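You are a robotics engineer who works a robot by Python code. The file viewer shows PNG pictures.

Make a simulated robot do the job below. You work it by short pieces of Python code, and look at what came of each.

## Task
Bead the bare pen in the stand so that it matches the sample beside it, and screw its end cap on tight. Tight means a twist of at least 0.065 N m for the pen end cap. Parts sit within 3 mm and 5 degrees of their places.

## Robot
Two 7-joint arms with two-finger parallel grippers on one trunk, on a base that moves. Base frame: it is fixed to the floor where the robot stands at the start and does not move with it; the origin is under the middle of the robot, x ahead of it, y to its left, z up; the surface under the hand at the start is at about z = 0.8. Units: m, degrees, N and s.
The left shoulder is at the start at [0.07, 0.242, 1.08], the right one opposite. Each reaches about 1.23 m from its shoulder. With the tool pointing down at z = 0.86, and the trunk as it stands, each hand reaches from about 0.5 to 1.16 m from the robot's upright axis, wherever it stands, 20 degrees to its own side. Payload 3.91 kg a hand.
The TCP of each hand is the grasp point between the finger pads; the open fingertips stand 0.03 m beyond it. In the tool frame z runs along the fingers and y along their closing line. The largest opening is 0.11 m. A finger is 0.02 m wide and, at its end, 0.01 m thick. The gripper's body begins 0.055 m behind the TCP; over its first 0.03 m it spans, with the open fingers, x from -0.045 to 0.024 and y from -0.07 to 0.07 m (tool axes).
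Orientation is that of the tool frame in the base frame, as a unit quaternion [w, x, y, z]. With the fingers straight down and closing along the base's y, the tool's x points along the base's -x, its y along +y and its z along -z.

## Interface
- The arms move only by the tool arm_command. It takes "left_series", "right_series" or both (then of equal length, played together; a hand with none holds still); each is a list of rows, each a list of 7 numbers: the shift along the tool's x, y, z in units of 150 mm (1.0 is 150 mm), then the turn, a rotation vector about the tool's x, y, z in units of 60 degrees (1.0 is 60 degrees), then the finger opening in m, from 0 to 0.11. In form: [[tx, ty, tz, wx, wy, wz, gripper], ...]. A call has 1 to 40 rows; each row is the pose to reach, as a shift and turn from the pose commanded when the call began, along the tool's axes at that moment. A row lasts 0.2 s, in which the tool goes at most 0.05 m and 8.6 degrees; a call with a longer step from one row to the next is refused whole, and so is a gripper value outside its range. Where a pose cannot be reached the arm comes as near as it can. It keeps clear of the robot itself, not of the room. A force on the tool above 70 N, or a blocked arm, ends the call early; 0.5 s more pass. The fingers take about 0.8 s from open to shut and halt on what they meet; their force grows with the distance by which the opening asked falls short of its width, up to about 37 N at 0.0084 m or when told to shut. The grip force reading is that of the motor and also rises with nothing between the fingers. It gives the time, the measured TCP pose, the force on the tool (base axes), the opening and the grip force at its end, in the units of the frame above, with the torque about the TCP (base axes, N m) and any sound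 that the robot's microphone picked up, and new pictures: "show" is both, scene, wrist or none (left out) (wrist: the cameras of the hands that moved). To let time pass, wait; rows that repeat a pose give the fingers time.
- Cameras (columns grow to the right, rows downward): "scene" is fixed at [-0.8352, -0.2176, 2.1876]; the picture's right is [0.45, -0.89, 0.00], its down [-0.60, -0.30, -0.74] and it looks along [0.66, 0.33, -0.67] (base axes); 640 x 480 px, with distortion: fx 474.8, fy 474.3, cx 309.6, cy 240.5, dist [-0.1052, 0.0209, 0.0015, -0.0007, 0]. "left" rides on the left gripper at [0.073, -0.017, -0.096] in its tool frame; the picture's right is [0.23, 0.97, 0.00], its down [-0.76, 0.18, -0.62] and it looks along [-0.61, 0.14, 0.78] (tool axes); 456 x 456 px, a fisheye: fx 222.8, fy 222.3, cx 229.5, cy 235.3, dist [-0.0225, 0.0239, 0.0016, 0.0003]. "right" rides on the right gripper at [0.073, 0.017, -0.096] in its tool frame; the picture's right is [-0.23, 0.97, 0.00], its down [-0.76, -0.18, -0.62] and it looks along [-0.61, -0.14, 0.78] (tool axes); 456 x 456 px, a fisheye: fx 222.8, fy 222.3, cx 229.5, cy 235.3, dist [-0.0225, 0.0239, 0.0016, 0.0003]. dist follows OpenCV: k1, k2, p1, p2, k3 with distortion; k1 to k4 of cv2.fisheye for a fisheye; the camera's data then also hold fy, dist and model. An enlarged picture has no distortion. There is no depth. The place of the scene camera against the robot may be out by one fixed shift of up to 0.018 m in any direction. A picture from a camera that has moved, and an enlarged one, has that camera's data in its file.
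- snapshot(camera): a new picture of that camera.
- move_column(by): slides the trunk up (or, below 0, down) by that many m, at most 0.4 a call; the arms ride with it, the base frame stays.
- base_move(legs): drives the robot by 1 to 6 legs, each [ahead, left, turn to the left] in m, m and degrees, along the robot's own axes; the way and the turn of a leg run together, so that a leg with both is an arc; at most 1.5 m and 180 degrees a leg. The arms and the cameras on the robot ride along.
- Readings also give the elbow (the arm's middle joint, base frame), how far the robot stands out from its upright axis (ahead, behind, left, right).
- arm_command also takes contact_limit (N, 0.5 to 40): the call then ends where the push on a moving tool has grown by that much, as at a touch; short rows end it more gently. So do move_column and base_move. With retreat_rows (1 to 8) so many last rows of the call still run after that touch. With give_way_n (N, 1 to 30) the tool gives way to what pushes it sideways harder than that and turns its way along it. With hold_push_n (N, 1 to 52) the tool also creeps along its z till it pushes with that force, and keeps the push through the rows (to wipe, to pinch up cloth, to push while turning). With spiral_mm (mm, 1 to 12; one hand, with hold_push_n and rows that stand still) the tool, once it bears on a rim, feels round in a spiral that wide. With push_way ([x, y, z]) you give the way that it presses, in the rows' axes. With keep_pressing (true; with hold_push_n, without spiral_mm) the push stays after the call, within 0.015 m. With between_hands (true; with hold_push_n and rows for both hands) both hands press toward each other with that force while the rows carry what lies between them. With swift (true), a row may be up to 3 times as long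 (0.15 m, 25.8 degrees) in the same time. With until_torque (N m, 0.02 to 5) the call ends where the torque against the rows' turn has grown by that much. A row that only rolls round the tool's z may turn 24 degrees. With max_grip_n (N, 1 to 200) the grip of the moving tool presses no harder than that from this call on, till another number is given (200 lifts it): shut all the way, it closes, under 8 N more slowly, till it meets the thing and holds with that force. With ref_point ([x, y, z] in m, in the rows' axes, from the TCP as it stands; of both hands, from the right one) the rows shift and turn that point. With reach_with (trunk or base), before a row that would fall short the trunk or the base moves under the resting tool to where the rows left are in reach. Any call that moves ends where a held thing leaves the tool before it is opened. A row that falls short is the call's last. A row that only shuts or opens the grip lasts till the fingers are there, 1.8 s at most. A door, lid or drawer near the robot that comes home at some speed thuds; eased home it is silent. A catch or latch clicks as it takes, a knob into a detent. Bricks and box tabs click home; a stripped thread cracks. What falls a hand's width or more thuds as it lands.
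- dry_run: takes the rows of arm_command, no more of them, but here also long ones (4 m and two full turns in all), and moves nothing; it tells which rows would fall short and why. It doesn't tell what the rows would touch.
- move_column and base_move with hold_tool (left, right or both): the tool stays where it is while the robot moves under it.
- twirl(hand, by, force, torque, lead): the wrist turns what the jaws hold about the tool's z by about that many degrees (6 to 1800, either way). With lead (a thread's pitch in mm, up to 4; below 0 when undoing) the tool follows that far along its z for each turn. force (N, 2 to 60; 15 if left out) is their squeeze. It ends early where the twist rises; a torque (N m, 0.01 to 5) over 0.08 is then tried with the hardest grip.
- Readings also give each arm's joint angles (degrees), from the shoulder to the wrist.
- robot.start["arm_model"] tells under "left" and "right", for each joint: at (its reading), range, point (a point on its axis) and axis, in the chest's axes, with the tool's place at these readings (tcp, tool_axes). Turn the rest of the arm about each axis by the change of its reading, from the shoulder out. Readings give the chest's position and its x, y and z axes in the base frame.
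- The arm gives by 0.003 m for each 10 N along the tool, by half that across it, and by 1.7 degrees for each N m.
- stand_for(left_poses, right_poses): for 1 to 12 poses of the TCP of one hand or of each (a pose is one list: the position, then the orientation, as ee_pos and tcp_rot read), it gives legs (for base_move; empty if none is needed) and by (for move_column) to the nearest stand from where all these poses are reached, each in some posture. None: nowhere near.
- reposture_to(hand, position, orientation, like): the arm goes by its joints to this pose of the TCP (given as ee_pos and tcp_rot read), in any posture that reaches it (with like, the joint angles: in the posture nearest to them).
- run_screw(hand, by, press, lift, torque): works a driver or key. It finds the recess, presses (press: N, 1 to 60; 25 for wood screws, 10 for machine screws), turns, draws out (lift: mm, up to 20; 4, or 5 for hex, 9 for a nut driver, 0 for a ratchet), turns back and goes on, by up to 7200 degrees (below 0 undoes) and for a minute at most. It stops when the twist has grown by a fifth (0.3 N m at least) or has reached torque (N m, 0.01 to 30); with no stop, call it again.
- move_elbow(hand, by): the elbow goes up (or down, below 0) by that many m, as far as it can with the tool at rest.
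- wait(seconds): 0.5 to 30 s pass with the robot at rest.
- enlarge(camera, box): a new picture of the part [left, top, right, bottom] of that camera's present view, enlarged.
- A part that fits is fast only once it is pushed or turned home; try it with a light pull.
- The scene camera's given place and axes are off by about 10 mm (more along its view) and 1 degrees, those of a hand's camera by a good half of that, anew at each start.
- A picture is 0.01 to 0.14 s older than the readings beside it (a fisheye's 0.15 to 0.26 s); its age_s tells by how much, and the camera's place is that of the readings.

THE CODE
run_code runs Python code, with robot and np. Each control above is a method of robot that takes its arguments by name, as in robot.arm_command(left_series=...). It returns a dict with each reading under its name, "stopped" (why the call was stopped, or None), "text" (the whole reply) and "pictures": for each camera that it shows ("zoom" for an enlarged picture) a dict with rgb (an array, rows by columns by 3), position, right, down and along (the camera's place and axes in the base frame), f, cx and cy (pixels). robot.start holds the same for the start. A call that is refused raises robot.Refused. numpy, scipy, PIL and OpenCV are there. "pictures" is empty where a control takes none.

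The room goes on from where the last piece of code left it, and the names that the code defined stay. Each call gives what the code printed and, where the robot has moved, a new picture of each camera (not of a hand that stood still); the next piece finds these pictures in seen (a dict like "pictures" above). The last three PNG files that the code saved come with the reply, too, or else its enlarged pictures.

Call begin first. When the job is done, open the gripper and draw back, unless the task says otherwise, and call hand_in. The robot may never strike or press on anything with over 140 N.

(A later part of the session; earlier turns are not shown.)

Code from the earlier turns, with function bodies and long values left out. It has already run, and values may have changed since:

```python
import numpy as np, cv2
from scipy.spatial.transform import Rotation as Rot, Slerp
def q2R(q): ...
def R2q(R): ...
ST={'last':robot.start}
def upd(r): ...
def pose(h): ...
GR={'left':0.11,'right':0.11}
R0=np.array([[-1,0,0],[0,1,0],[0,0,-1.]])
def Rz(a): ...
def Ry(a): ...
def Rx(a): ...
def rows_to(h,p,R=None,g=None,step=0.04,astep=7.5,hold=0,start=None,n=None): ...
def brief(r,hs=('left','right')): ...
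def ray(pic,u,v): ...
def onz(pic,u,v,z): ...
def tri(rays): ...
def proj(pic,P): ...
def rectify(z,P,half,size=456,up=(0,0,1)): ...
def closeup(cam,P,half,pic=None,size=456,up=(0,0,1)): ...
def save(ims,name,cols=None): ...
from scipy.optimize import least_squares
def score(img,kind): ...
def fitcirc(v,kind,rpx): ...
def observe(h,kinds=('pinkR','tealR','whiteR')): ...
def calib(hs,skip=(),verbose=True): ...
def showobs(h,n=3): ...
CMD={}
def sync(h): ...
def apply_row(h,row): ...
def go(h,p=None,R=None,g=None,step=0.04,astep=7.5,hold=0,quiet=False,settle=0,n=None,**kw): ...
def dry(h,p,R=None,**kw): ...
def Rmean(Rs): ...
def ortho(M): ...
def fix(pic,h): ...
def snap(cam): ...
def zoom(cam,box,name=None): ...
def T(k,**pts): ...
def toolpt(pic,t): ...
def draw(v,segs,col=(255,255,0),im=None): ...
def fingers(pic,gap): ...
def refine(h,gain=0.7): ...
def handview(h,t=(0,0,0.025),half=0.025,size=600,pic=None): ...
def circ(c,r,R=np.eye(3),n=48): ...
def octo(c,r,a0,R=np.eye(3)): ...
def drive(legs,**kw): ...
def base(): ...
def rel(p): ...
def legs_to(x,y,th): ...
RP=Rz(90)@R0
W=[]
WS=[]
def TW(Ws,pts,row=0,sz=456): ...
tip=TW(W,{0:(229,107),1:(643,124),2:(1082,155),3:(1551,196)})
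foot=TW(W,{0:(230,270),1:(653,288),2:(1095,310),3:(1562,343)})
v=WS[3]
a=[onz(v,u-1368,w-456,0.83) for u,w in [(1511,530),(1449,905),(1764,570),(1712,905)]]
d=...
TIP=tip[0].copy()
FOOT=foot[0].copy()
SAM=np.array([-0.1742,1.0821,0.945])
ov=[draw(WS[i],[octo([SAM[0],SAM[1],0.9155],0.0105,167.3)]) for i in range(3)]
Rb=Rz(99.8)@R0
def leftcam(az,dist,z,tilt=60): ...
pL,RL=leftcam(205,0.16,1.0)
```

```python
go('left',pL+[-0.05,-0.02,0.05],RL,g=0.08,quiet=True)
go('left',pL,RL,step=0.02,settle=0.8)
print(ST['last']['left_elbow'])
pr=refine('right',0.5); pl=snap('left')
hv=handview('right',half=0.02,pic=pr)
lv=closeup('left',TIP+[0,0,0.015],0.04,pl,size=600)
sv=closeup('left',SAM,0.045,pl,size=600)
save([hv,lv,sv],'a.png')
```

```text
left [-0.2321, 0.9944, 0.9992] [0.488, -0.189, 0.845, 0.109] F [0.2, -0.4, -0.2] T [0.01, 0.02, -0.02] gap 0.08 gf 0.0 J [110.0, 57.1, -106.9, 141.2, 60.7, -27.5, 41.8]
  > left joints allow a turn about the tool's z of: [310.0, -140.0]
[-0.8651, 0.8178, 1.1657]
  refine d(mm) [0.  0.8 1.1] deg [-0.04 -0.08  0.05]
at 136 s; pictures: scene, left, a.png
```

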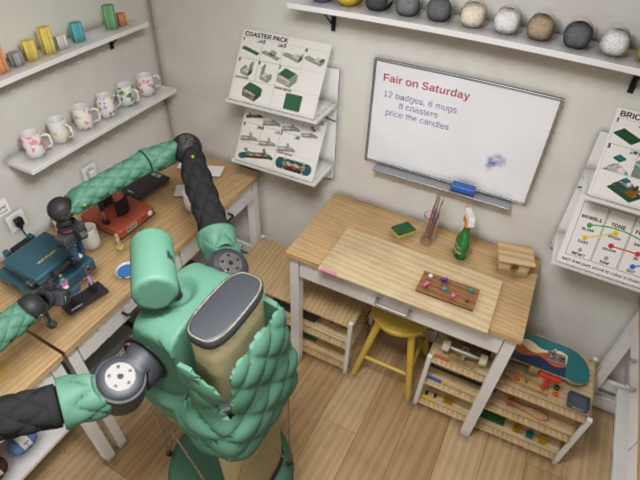

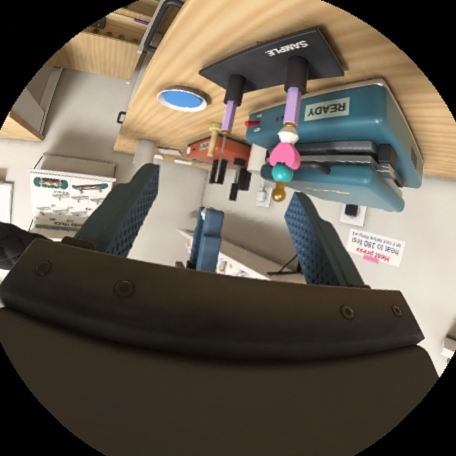

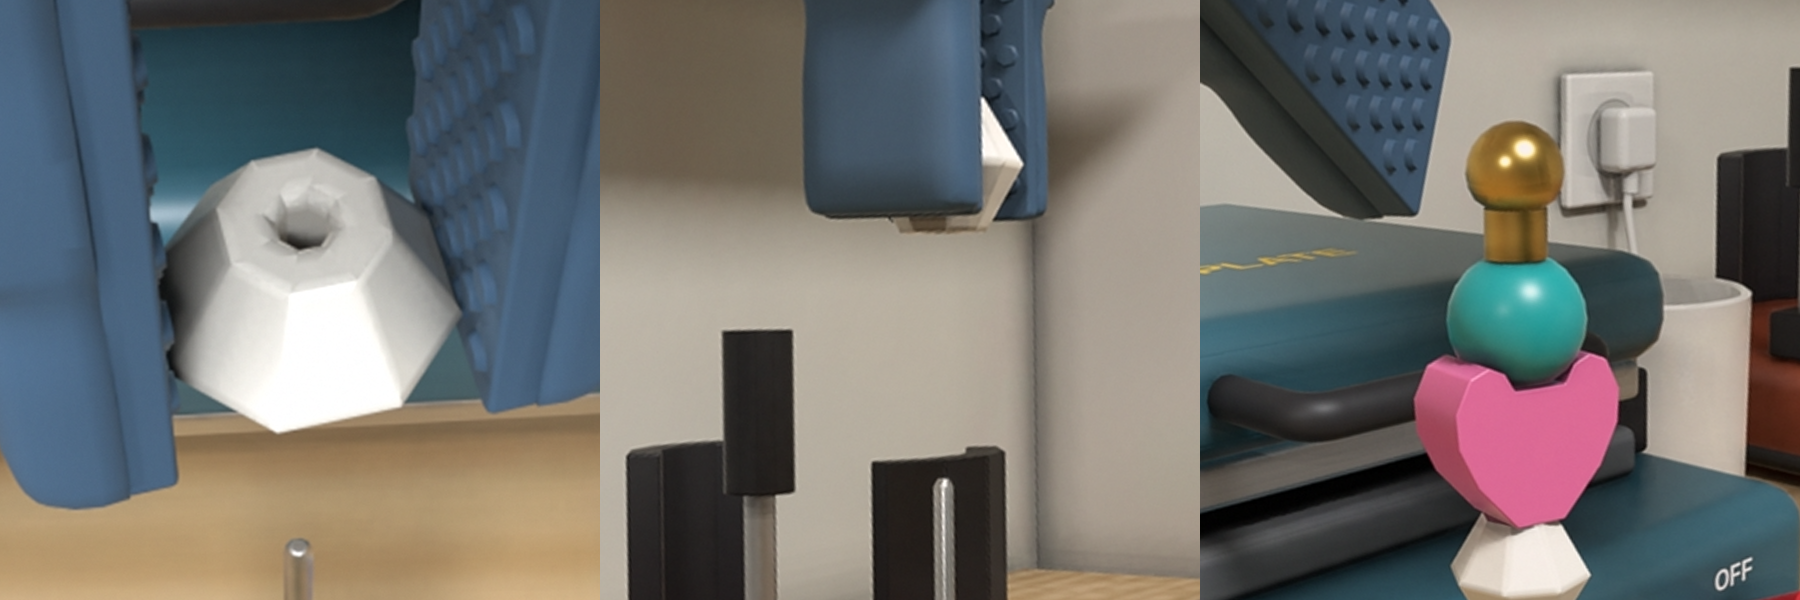

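```python
p,R=hv['tool']
eq=[(176,373),(279,433),(400,406),(460,313),(425,213)]
tp=[(230,265),(289,294),(360,276),(393,229),(376,178),(317,149),(252,162),(218,209)]
def model(x):
    c=x[:3];Q=Rot.from_rotvec(x[3:6]).as_matrix(); re,rt,hh=x[6:9]
    A=lambda a:np.array([np.cos(np.radians(a)),np.sin(np.radians(a)),0])
    E=[c+Q@(re*A(a)) for a in (67.5,22.5,-22.5,-67.5,-112.5)]
    Tt=[c+Q@(rt*A(a)-np.array([0,0,hh])) for a in (67.5,22.5,-22.5,-67.5,-112.5,-157.5,157.5,112.5)]
    return np.array([p+R@q for q in E+Tt])
f=lambda x:np.r_[(proj(hv,model(x))-np.array(eq+tp)).ravel()/2,(x[2]-0.024)/0.0003]
s=least_squares(f,[0,0,0.024,0,0,0,0.0105,0.006,0.009],x_scale=0.001); print(s.x[:3]*1000,np.degrees(s.x[3:6]),s.x[6:]*1000,np.abs(s.fun).max())
o,d=ray(hv,298,548); P=o+d*(TIP[2]-0.0003-o[2])/d[2]; print('tip in tool',R.T@(P-p)*1000, P)
sv=closeup('left',[SAM[0],SAM[1],0.9065],0.018,pl,size=600)
sr=closeup('right',[SAM[0],SAM[1],0.9155],0.018,pr,size=600)
for v in (sv,sr):
    d=v['position']-SAM; print(np.degrees(np.arctan2(d[1],d[0])))
save([sv,sr],'a.png')
```

```text
[ 0.1675 -0.2179 24.    ] [-0.3435  0.1641 -0.0241] [10.435   5.5553  8.8204] 1.9075880525070943
tip in tool [ 0.2004  0.1776 64.0092] [-0.0862  1.0627  0.9671]
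-135.68938869464688
-48.533138305809516
at 136 s; pictures: a.png
```

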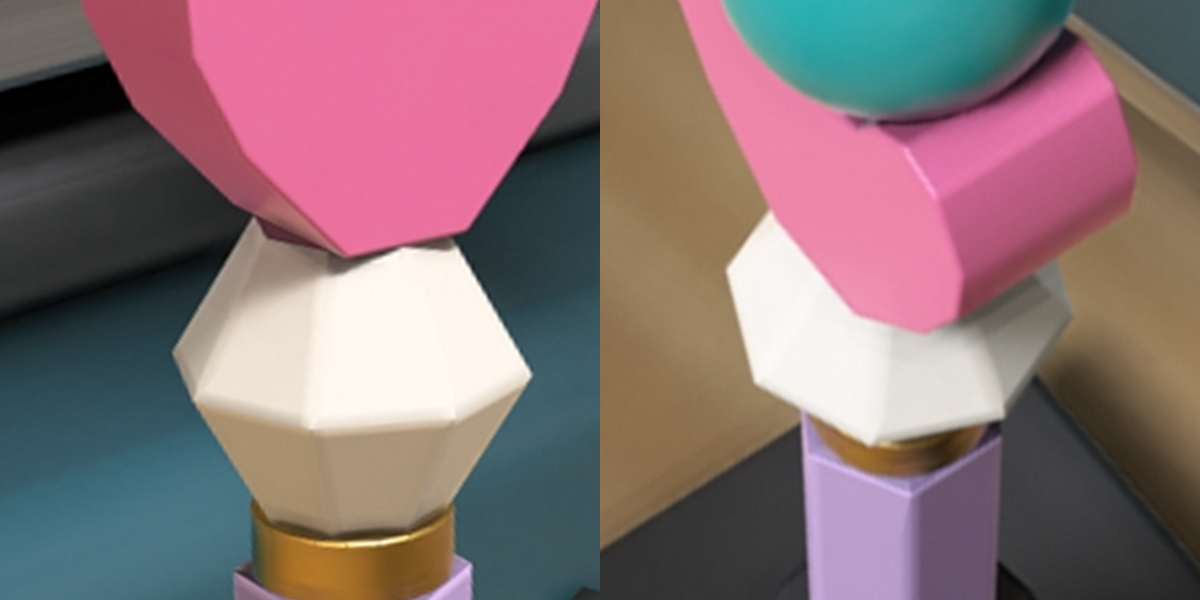

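```python
LOFF=np.array([0,0,-0.008])
def align_view(held,name='a.png',half=0.015,tz=0.035):
    pr=snap('right'); pl=snap('left')
    hv=handview('right',t=(0,0,tz),half=0.025,pic=pr)
    p,R=hv['tool']
    ax=[p+R@np.array([held[0],held[1],z]) for z in (0.01,0.09)]
    lv=closeup('left',TIP+LOFF,half,pl,size=600)
    save([draw(hv,[ax]),lv],name); return hv,lv
held=np.array([0.00017,-0.0002,0.024])
def tcp_for(held,R,z): 
    q=np.array([TIP[0],TIP[1],0])-R@np.array([held[0],held[1],0]); q[2]=z; return q
go('right',tcp_for(held,Rb,1.003),Rb,step=0.01,settle=0.8)
hv,lv=align_view(held)
print(hv['tool'][0])
```

```text
right [-0.0855, 1.0617, 1.0025] [0.0, 0.765, -0.644, 0.001] F [-0.1, -0.3, 0.4] T [-0.02, 0.01, -0.01] gap 0.0197 gf 18.2 J [116.6, 41.2, -105.2, 119.8, -71.7, 82.8, -115.6]
  > right joints allow a turn about the tool's z of: [310.0, -60.0]
[-0.0861  1.0608  1.0026]
at 137 s; pictures: scene, right, a.png
```

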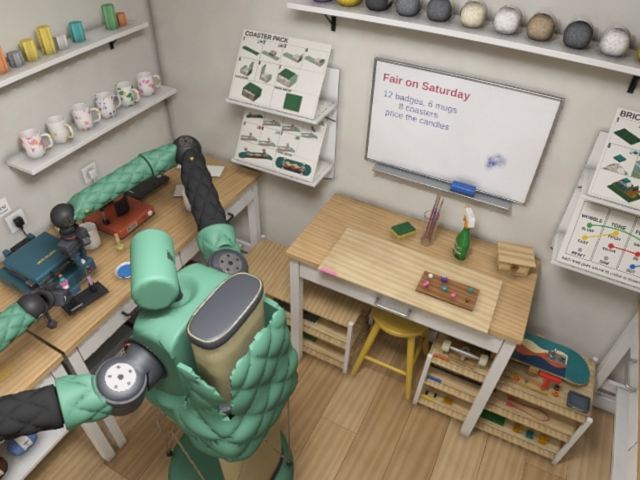

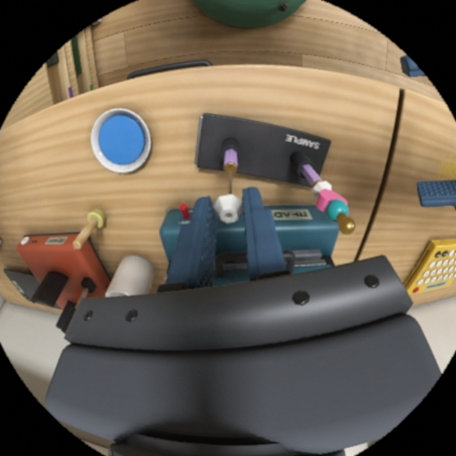

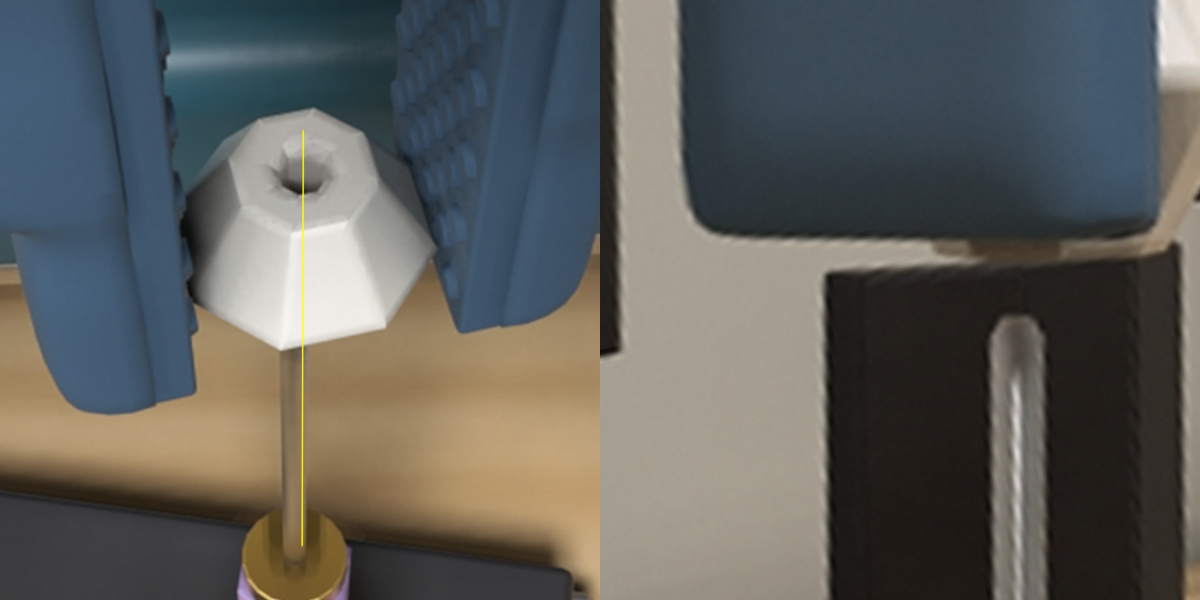

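```python
def correct(el,er,hv,lv,dz=0,gain=1.0):
    A=np.array([lv['right'][:2],hv['right'][:2]]); e=np.linalg.solve(A,[el,er])/1000; print('err mm',e*1000)
    p,R=CMD['right']; return go('right',p-gain*np.r_[e,0]+[0,0,dz],R,n=2,settle=0.8)
correct(1.65,0.95,hv,lv)
hv,lv=align_view(held)
print(hv['tool'][0])
```

```text
err mm [ 0.843  -1.4198]
right [-0.0879, 1.0629, 1.0029] [0.0, 0.765, -0.644, 0.001] F [0.2, -0.3, -0.5] T [0.03, -0.04, 0.01] gap 0.0197 gf 18.1 J [116.6, 40.9, -105.1, 119.6, -71.7, 82.8, -115.6]
  > right joints allow a turn about the tool's z of: [310.0, -60.0]
[-0.0871  1.063   1.0026]
at 139 s; pictures: scene, a.png
```

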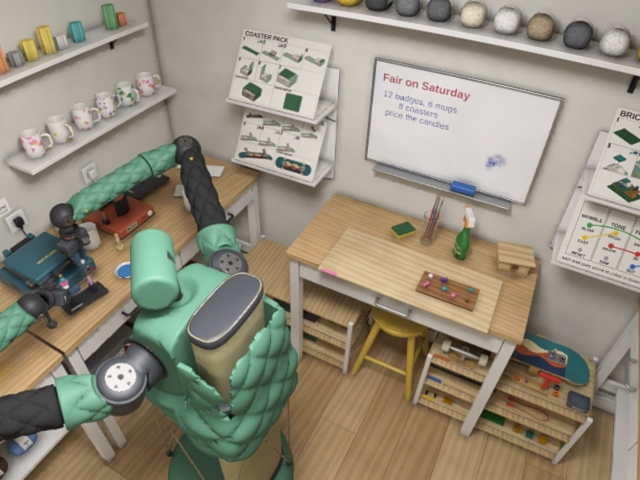

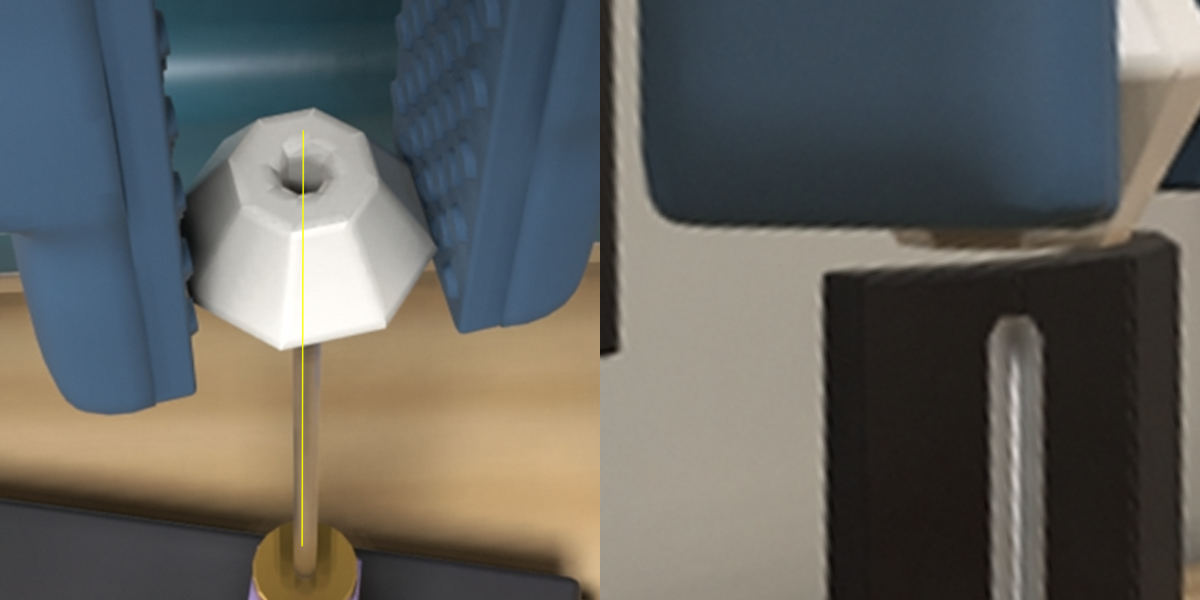

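```python
p,R=CMD['right']
r=go('right',p+[0.0002,-0.0001,-0.012],R,step=0.001,contact_limit=3,settle=0.6)
brief(ST['last'],('right',))
hv,lv=align_view(held)
```

```text
right [-0.0855, 1.0641, 0.9905] [0.0, 0.764, -0.645, 0.001] F [-0.1, 0.1, -0.5] T [0.02, -0.03, 0.03] gap 0.0197 gf 18.1 J [115.7, 41.0, -105.4, 119.9, -72.7, 82.3, -115.3]
  > right joints allow a turn about the tool's z of: [310.0, -60.0]
right [-0.0855, 1.0642, 0.9906] [0.0, 0.764, -0.645, 0.001] F [-0.2, -0.7, -0.3] T [-0.02, -0.01, -0.01] gap 0.0197 gf 17.8 J [115.7, 41.0, -105.4, 119.9, -72.7, 82.3, -115.3]
at 142 s; pictures: scene, right, a.png
```

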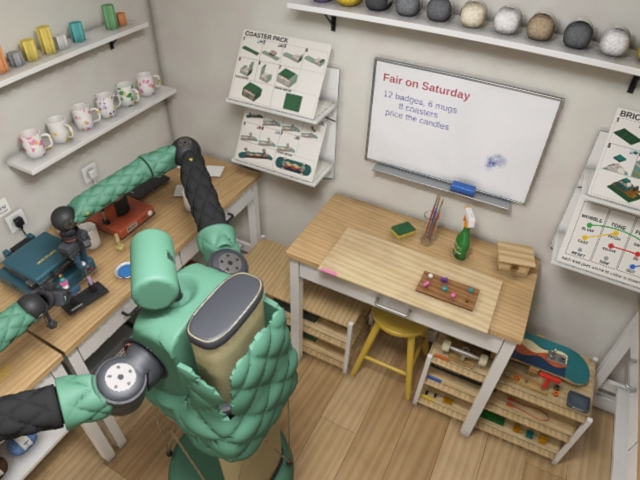

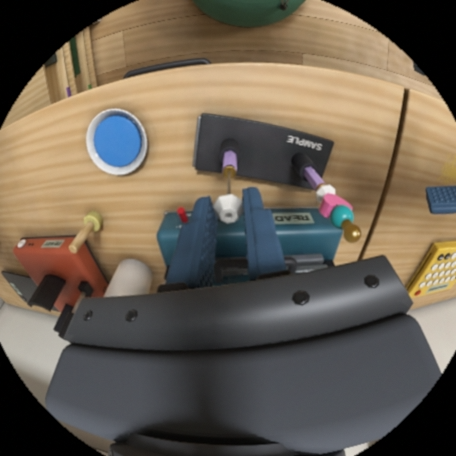

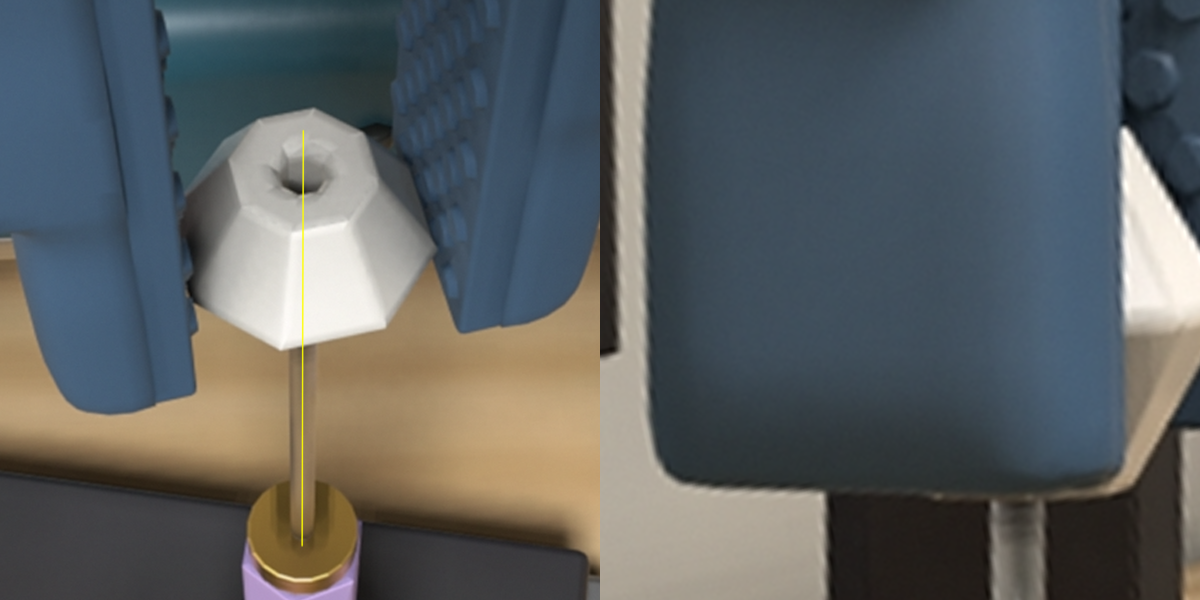

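```python
p,R=CMD['right']; print(p)
r=go('right',[p[0],p[1],0.966],R,step=0.002,contact_limit=4,settle=0.5)
if not r['stopped']:
    r=go('right',[p[0],p[1],0.9425],R,step=0.002,contact_limit=4,settle=0.6)
brief(ST['last'],('right',))
def views(zc,half=0.03,name='a.png',tz=0.025):
    pr=snap('right'); pl=snap('left')
    hv=handview('right',t=(0,0,tz),half=0.03,pic=pr)
    lv=closeup('left',np.array([TIP[0],TIP[1],zc])+LOFF,half,pl,size=600)
    save([hv,lv],name); print('tool',hv['tool'][0]); return hv,lv
hv,lv=views(0.912,0.02)
```

```text
[-0.087   1.0636  0.991 ]
right [-0.0871, 1.0628, 0.9666] [0.0, 0.764, -0.645, 0.001] F [-1.0, 0.0, 0.9] T [-0.01, 0.01, 0.0] gap 0.0197 gf 17.7 J [114.2, 40.9, -106.7, 120.5, -74.8, 80.7, -114.7]
  > right joints allow a turn about the tool's z of: [300.0, -60.0]
right [-0.0864, 1.063, 0.9415] [0.0, 0.764, -0.645, 0.001] F [0.6, -0.3, 0.0] T [-0.02, -0.04, 0.02] gap 0.0197 gf 18.0 J [113.0, 40.7, -107.9, 121.0, -76.6, 79.2, -114.2]
  > right joints allow a turn about the tool's z of: [300.0, -60.0]
right [-0.0865, 1.0631, 0.9417] [0.0, 0.764, -0.645, 0.001] F [0.3, -0.1, -0.2] T [-0.01, 0.0, 0.03] gap 0.0197 gf 18.4 J [113.0, 40.7, -107.9, 121.0, -76.6, 79.2, -114.2]
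tool [-0.0862  1.0627  0.9411]
at 149 s; pictures: scene, right, a.png
```

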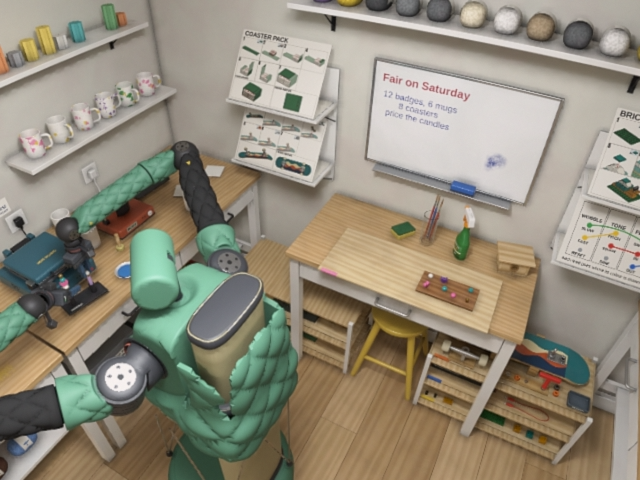

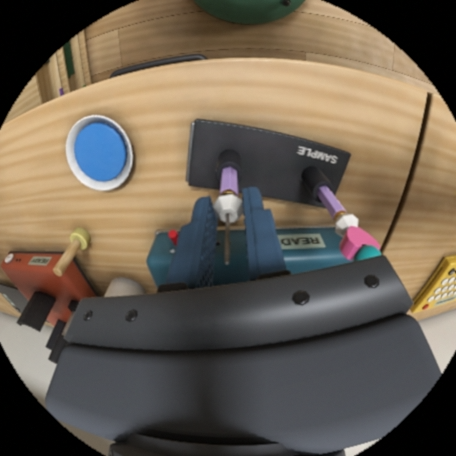

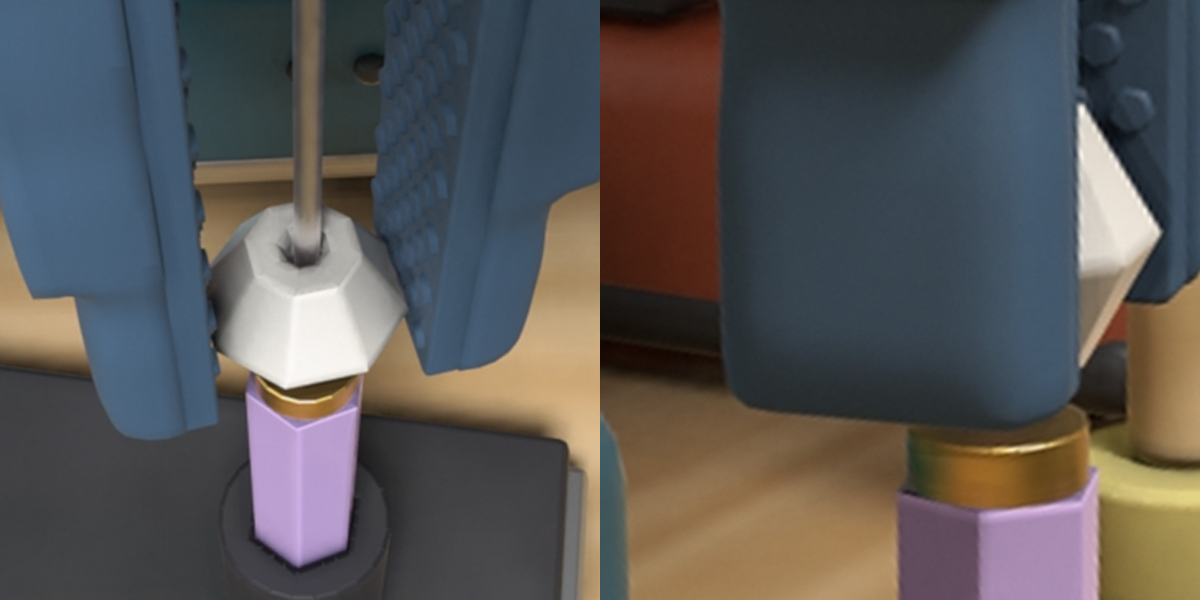

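```python
p,R=CMD['right']
r=go('right',p+[0,0,-0.004],R,step=0.0005,contact_limit=2,settle=0.6)
brief(ST['last'],('right',))
def release(h,g0,g1,n=6):
    rows=[[0,0,0,0,0,0,float(g)] for g in np.linspace(g0,g1,n)]+[[0,0,0,0,0,0,float(g1)]]*2
    GR[h]=g1; r=upd(robot.arm_command(**{h+'_series':rows})); brief(r,(h,)); return r
if ST['last']['right_ft_force'][2]<8:
    release('right',0.02,0.036)
    p,R=CMD['right']
    go('right',[p[0],p[1],1.02],R,step=0.015,contact_limit=5,settle=0.6)
pr=snap('right'); pl=snap('left')
save([closeup('right',FOOT+[0,0,0.015],0.025,pr,size=600),closeup('left',FOOT+[0,0,0.015]+LOFF,0.025,pl,size=600)],'a.png')
```

```text
right [-0.0875, 1.0639, 0.9389] [0.0, 0.765, -0.644, 0.001] F [-1.0, 0.2, 0.6] T [0.05, 0.03, -0.03] gap 0.0197 gf 18.3 J [112.7, 40.7, -108.0, 121.0, -77.0, 79.0, -114.2]
  > right joints allow a turn about the tool's z of: [300.0, -60.0]
right [-0.0875, 1.0639, 0.9389] [0.0, 0.764, -0.645, 0.001] F [-0.1, 0.0, -0.1] T [0.01, -0.01, 0.01] gap 0.0197 gf 18.3 J [112.7, 40.7, -108.0, 121.0, -77.0, 79.0, -114.2]
right [-0.0864, 1.0648, 0.9374] [-0.001, 0.765, -0.644, -0.003] F [-0.6, -0.3, -0.3] T [0.01, 0.02, -0.04] gap 0.036 gf 0.1 J [112.6, 40.8, -107.8, 121.1, -77.2, 78.7, -114.1]
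  > right joints allow a turn about the tool's z of: [300.0, -60.0]
right [-0.0875, 1.0633, 1.0184] [-0.001, 0.765, -0.644, -0.003] F [-0.1, 0.8, 0.1] T [0.0, 0.04, 0.07] gap 0.036 gf 0.1 J [117.2, 41.1, -104.4, 119.3, -70.9, 83.4, -115.9]
  > right joints allow a turn about the tool's z of: [310.0, -60.0]
at 158 s; pictures: scene, right, a.png
```

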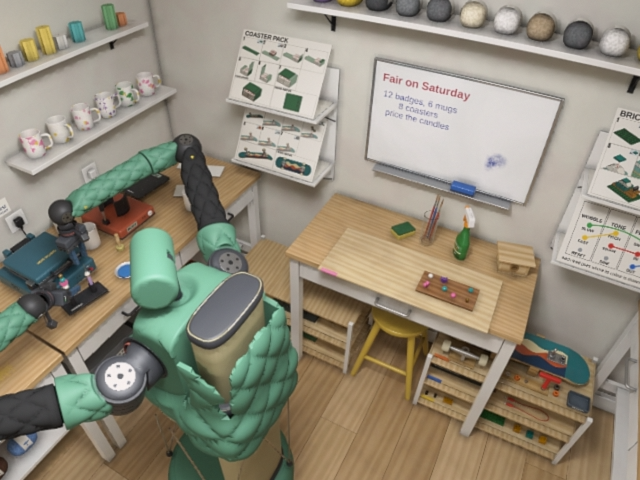

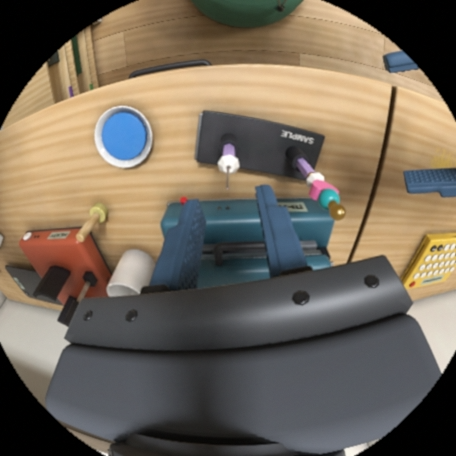

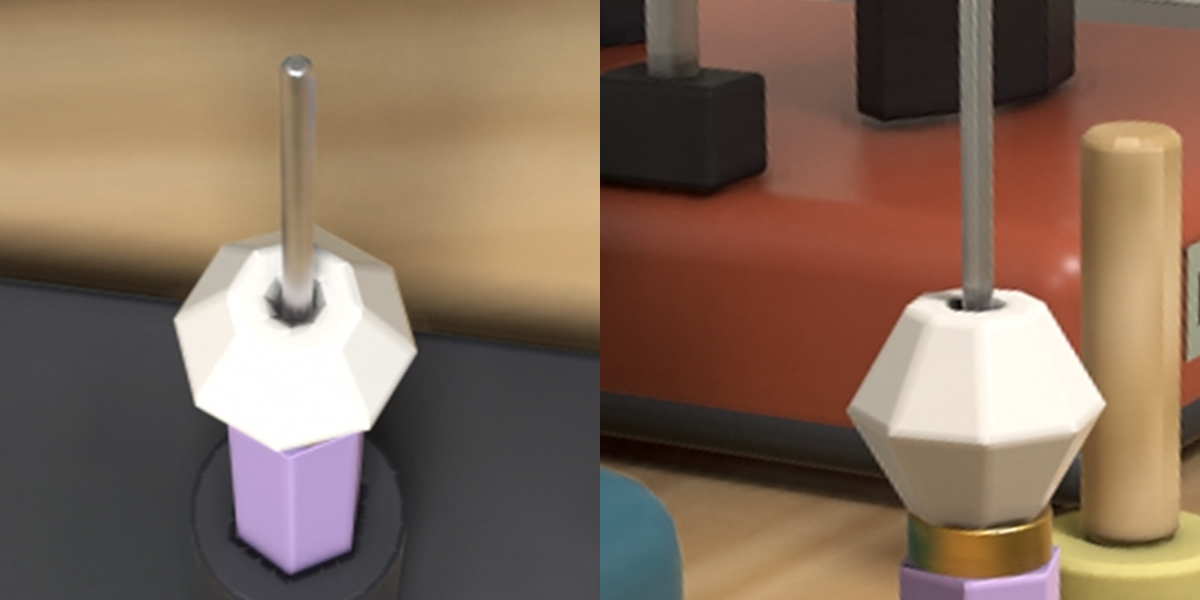

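```python
def travel_pose():
    b,t=base()
    p,R=CMD['right']
    if p[2]<1.07: go('right',[p[0],p[1],1.08],R,quiet=True)
    go('right',rel([0.58,-0.17,1.09]),Rz(t)@R0,quiet=True)
    p,R=CMD['left']
    if p[2]<1.1: go('left',p+[-0.06,-0.02,0.06],R,quiet=True)
    go('left',rel([0.56,0.28,1.15]),Rz(t)@R0,quiet=True)
    L=ST['last']; print(L['left_elbow'],L['right_elbow'],L['stands out'])
def legs_via(x0,y0,x,y,th):
    b,t=base(); d0=Rz(-t)@(np.array([x0,y0,0])-b); d1=Rz(-th)@np.array([x-x0,y-y0,0])
    return [[float(d0[0]),float(d0[1]),0],[0,0,float(th-t)],[float(d1[0]),float(d1[1]),0]]
travel_pose()
r=drive(legs_via(-0.16,0.1,-0.03,0.02,0))
```

```text
[-0.8828, 0.7069, 1.2924] [0.4453, 0.8026, 1.2728] [0.63, 0.27, 0.785, 0.722]
left [0.5349, 0.2741, 1.1476] [-0.003, 0.018, 1.0, 0.001] F [0.7, 0.2, -0.4] T [-0.01, -0.01, 0.01] gap 0.08 gf 0.1 J [142.4, 59.6, -116.1, 124.2, 121.6, -93.4, 59.5]
right [0.539, -0.1767, 1.0879] [-0.001, 0.018, 1.0, 0.002] F [-0.2, 0.1, -0.3] T [0.02, 0.0, -0.01] gap 0.036 gf 0.0 J [124.8, 50.5, -103.0, 125.0, -64.4, 89.2, -108.2]
[-0.031, 0.0155, -1.8] [0.2591, 0.6981, 1.2931] [0.3239, -0.6345, 1.271] [0.631, 0.27, 0.783, 0.722]
at 172 s; pictures: scene, right, left
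```

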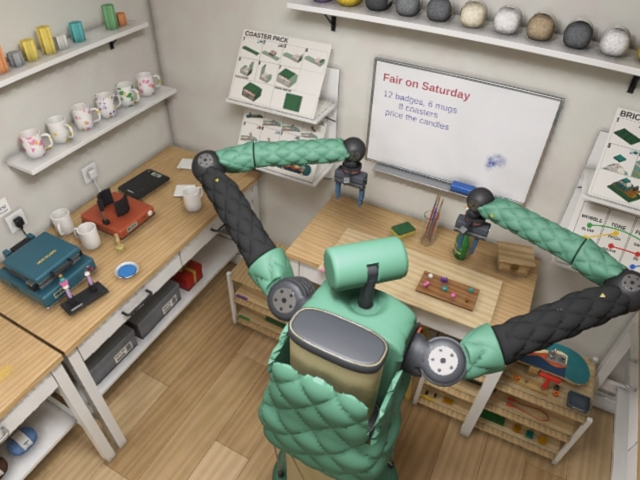

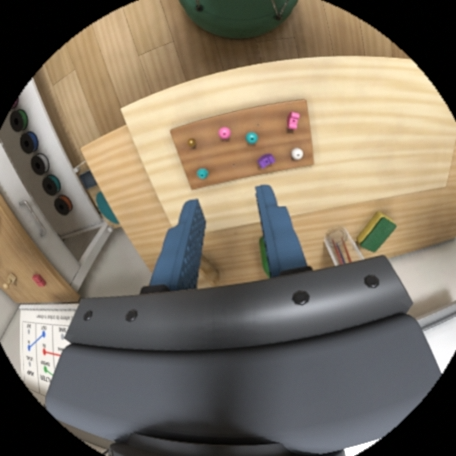

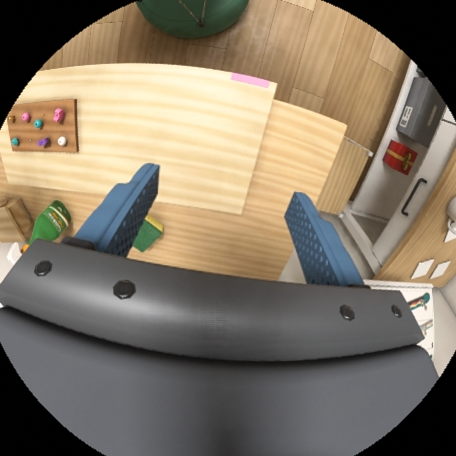

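```python
Rh=Rz(-23.9)@R0
def heart_model(c,a):
    Q=Rz(a); return [np.array([c+Q@np.array([x,y,0]) for x,y in [(-.0045,-.0057),(.0045,-.0057),(.0045,.0057),(-.0045,.0057),(-.0045,-.0057)]]),circ(c,0.0019)]
Hc=np.array([0.537,-0.0747,0.8408])
HV=[]
for p in ([0.60,-0.11,0.92],[0.537,-0.0747,0.90]):
    go('right',p,Rh,g=0.036,settle=0.8,quiet=True); pic=refine('right',0.6)
    HV.append(closeup('right',Hc-[0,0,0.003],0.02,pic,size=600,up=(1,0,0)))
save([draw(v,heart_model(Hc,-23.9)) for v in HV],'a.png')
```

```text
refine d(mm) [ 0.2  1.7 -0.8] deg [-0.14 -0.01  0.15]
  refine d(mm) [-1.2 -1.6 -0.2] deg [-0.11  0.01  0.12]
at 176 s; pictures: scene, right, a.png
```

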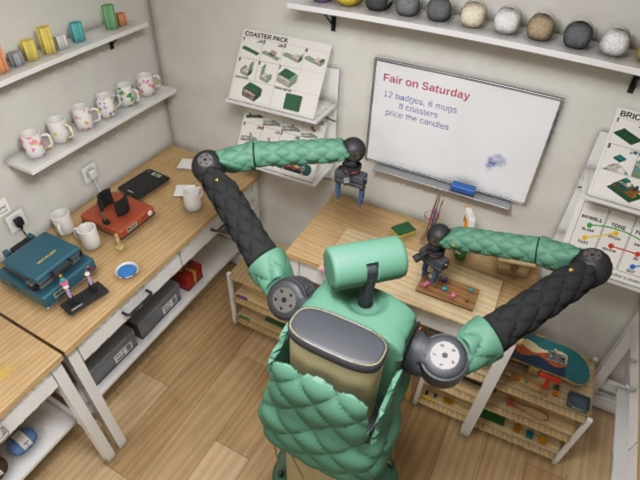

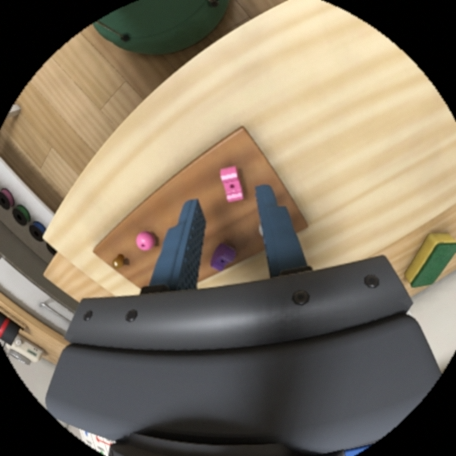

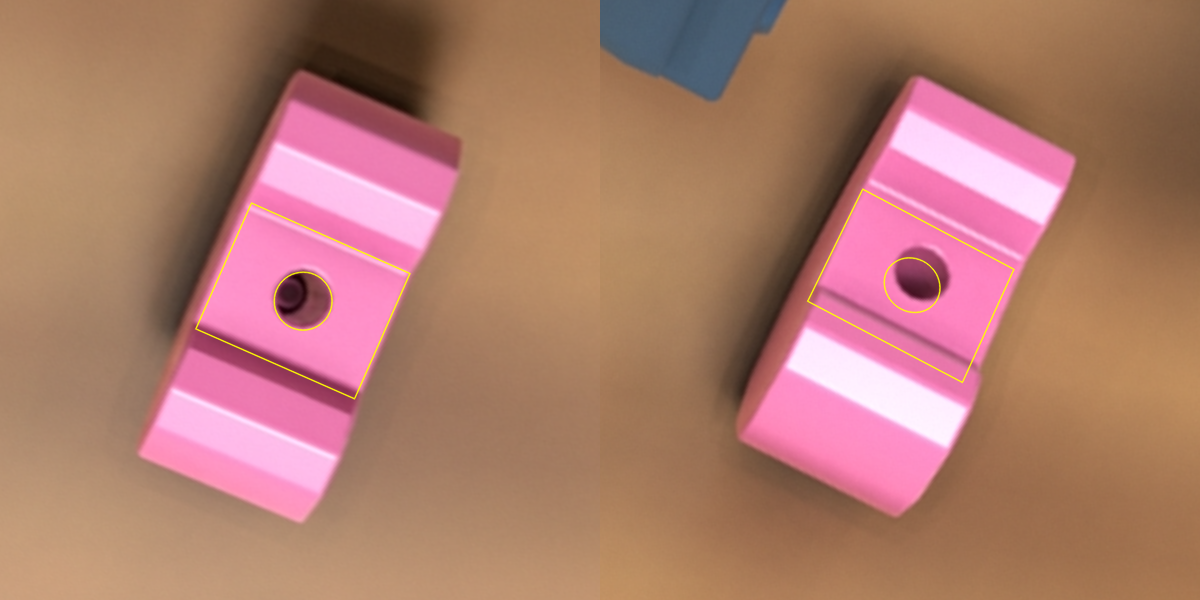

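```python
go('right',[0.5372,-0.0749,0.872],Rh,g=0.028,step=0.01,hold=2,settle=0.6,quiet=True)
refine('right',0.5)
go('right',[0.5372,-0.0749,0.854],Rh,step=0.005,settle=0.6,contact_limit=4)
pic=refine('right',0.5)
hv=handview('right',(0,0,0.02),pic=pic)
def intool(v,u,w,z):
    p,R=v['tool']; o,d=ray(v,u,w); o=R.T@(o-p); d=R.T@d; return o+d*(z-o[2])/d[2]
print(hv['tool'][0],hv['tool'][1].T@(Hc-hv['tool'][0]))
save([draw(hv,fingers(hv,0.028)+heart_model(Hc,-23.9))],'a.png')
```

```text
refine d(mm) [ 0.  -0.4  1.3] deg [-0.24  0.07  0.16]
right [0.537, -0.0756, 0.8549] [0.0, 0.206, 0.978, 0.003] F [0.0, -0.9, -0.6] T [-0.02, -0.02, -0.01] gap 0.0275 gf 0.0 J [110.1, 37.2, -114.3, 128.1, -84.8, 70.6, -71.5]
  > right joints allow a turn about the tool's z of: [250.0, -100.0]
  refine d(mm) [ 0.4 -0.1  1.1] deg [ 0.43 -0.07  0.16]
[ 0.5376 -0.075   0.8551] [ 0.0006 -0.0001  0.0143]
at 180 s; pictures: scene, right, a.png
```

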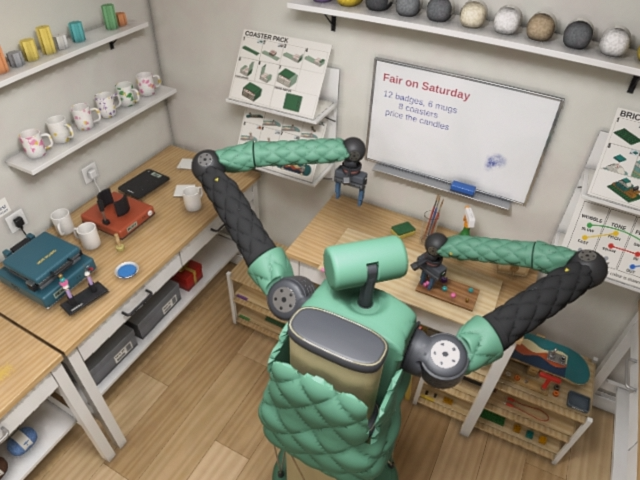

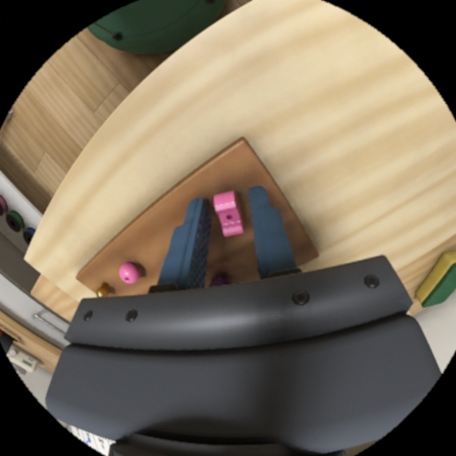

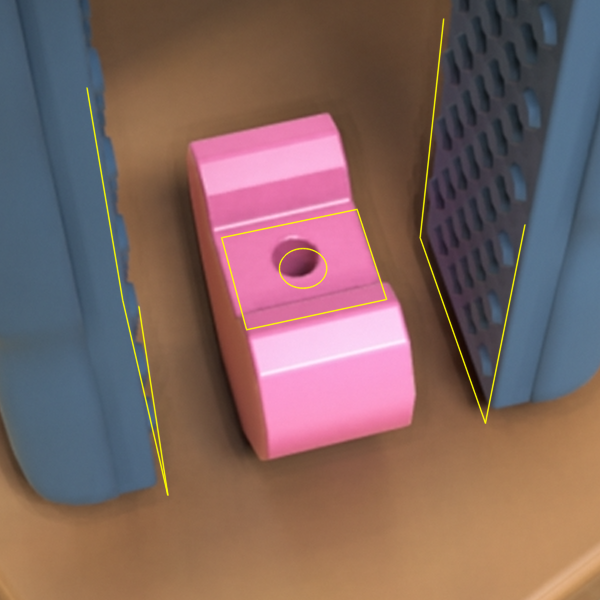

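```python
print(intool(hv,297,257,0.0138))
go('right',g=0.014,hold=2,quiet=True)
go('right',g=0.0,hold=3,max_grip_n=20,settle=0.6)
v1=handview('right',(0,0,0.02)); print(v1['tool'][0])
p,R=CMD['right']
r=go('right',p+[0,0,0.014],step=0.002,contact_limit=5)
if not r['stopped']: go('right',p+[0,0,0.06],step=0.02,settle=0.6)
v2=handview('right',(0,0,0.02))
save([v1,v2],'a.png')
```

```text
[-0.0002  0.0002  0.0138]
right [0.5371, -0.0754, 0.8549] [0.001, 0.209, 0.978, 0.002] F [0.0, 0.1, 0.9] T [-0.01, 0.0, 0.06] gap 0.0116 gf 17.2 J [110.1, 37.2, -114.3, 128.1, -85.0, 70.7, -71.1]
  > right joints allow a turn about the tool's z of: [250.0, -100.0]
[ 0.5369 -0.0755  0.8546]
right [0.5376, -0.0749, 0.8684] [0.002, 0.209, 0.978, 0.003] F [-0.4, -0.1, -0.3] T [0.01, 0.01, -0.02] gap 0.0116 gf 17.6 J [110.9, 37.5, -113.4, 128.2, -83.6, 71.5, -71.5]
  > right joints allow a turn about the tool's z of: [260.0, -100.0]
right [0.5377, -0.0761, 0.9149] [0.002, 0.209, 0.978, 0.003] F [0.4, 0.6, 0.5] T [0.0, -0.01, 0.02] gap 0.0116 gf 17.3 J [114.1, 38.3, -111.0, 128.0, -78.9, 73.9, -73.1]
  > right joints allow a turn about the tool's z of: [260.0, -100.0]
at 187 s; pictures: scene, right, a.png
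```

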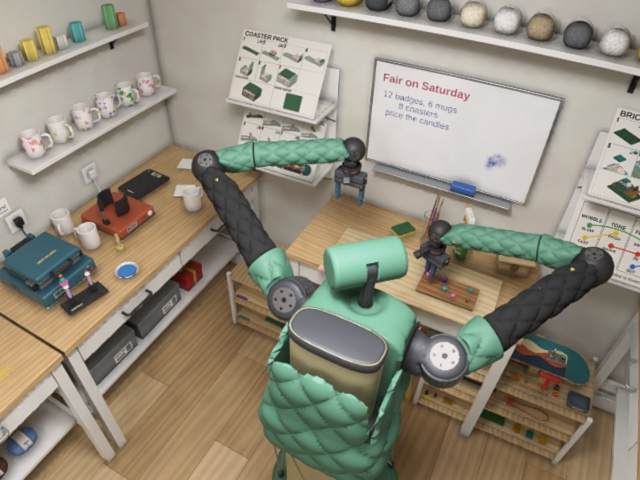

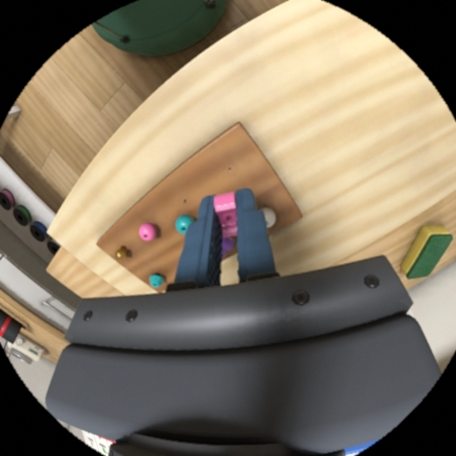

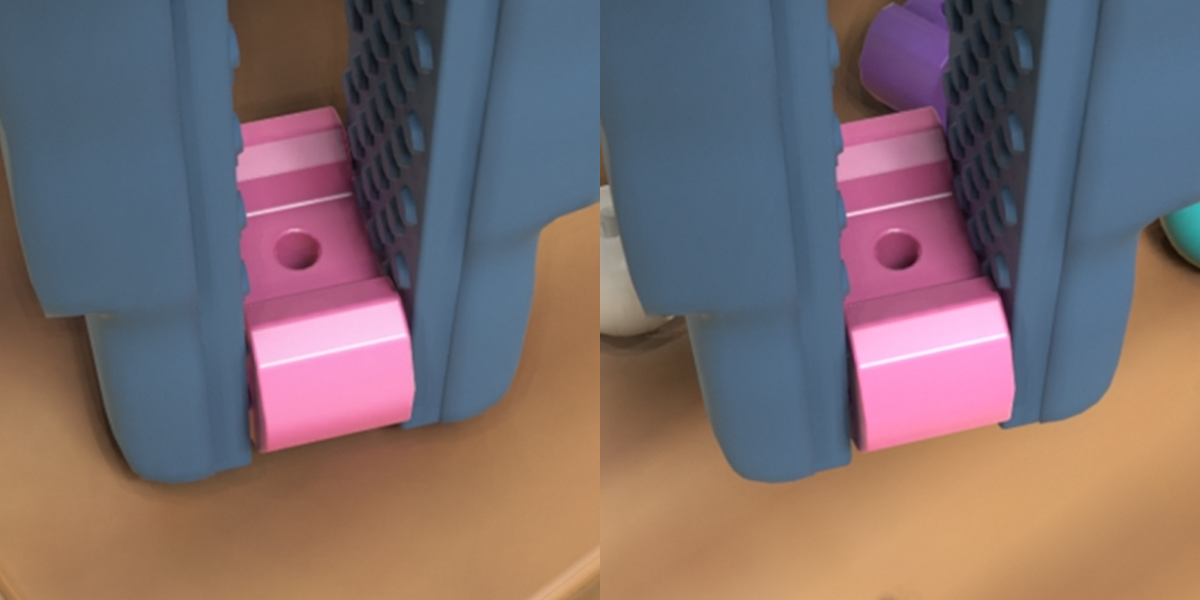

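```python
heldH=intool(v2,297,249,0.0138); print(heldH)
travel_pose()
r=drive(legs_via(-0.16,0.1,-0.2,0.36,90))
Rh2=Rz(-12.7)@R0
dry('right',[TIP[0],TIP[1],1.05],Rh2)
pL,RL=leftcam(230,0.16,0.99); dry('left',pL,RL)
```

```text
[-0.0009 -0.      0.0138]
[0.2566, 0.6948, 1.2939] [0.334, -0.6327, 1.2619] [0.635, 0.27, 0.784, 0.718]
left [-0.4837, 0.9162, 1.1498] [-0.002, -0.707, 0.707, -0.001] F [-0.2, -1.3, -0.5] T [-0.01, 0.0, -0.02] gap 0.08 gf 0.1 J [142.2, 59.7, -116.0, 123.7, 121.4, -93.6, 59.1]
right [-0.034, 0.9399, 1.0901] [-0.001, -0.706, 0.708, 0.0] F [-0.1, -0.3, 0.4] T [0.02, 0.01, -0.02] gap 0.0116 gf 17.3 J [122.5, 50.1, -100.4, 124.2, -65.0, 90.6, -107.6]
[-0.2022, 0.3566, 90.1] [-0.8924, 0.6271, 1.2924] [0.4333, 0.748, 1.2622] [0.636, 0.27, 0.785, 0.718]
every row is in reach
every row is in reach
at 200 s; pictures: scene, right, left
```

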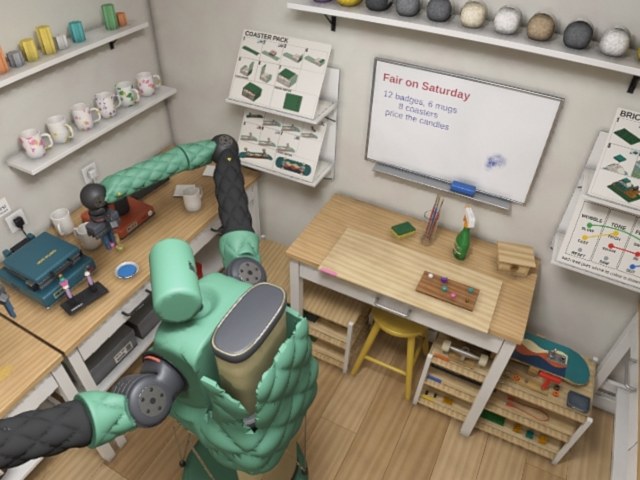

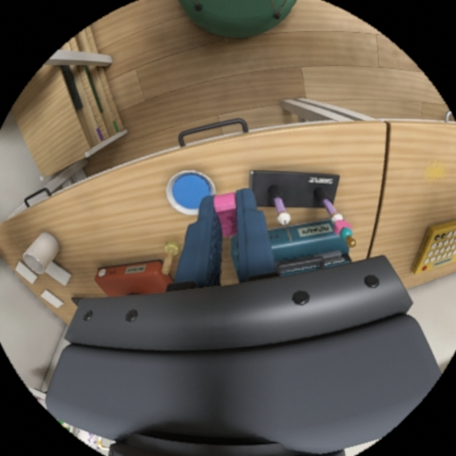

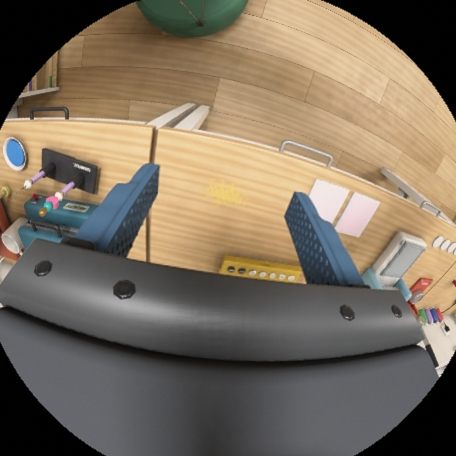

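```python
go('right',tcp_for(heldH,Rh2,1.07),Rh2,quiet=True,settle=0.5)
refine('right')
go('left',pL+[-0.05,-0.02,0.05],RL,g=0.08,quiet=True)
go('left',pL,RL,step=0.02,settle=0.5)
go('right',tcp_for(heldH,Rh2,1.022),Rh2,step=0.015,settle=0.8)
refine('right',0.5)
hv,lv=align_view(heldH,half=0.03)
```

```text
refine d(mm) [ 0.1 -0.2  0.5] deg [0.01 0.11 0.27]
(resync)
left [-0.1895, 0.9378, 0.989] [0.451, -0.364, 0.787, 0.211] F [0.2, -0.5, 0.7] T [0.01, 0.02, 0.03] gap 0.08 gf 0.1 J [112.8, 41.9, -110.0, 142.8, 32.6, -53.8, 87.7]
  > left joints allow a turn about the tool's z of: [310.0, -170.0]
right [-0.0884, 1.0615, 1.0227] [-0.001, 0.109, 0.994, 0.0] F [0.4, -0.2, -0.2] T [-0.02, -0.01, 0.0] gap 0.0116 gf 17.7 J [123.7, 37.2, -115.3, 110.4, -66.5, 78.0, -12.7]
  > right joints allow a turn about the tool's z of: [200.0, -160.0]
  refine d(mm) [-0.8 -0.4 -0. ] deg [0.03 0.18 0.29]
at 211 s; pictures: scene, right, left, a.png
```

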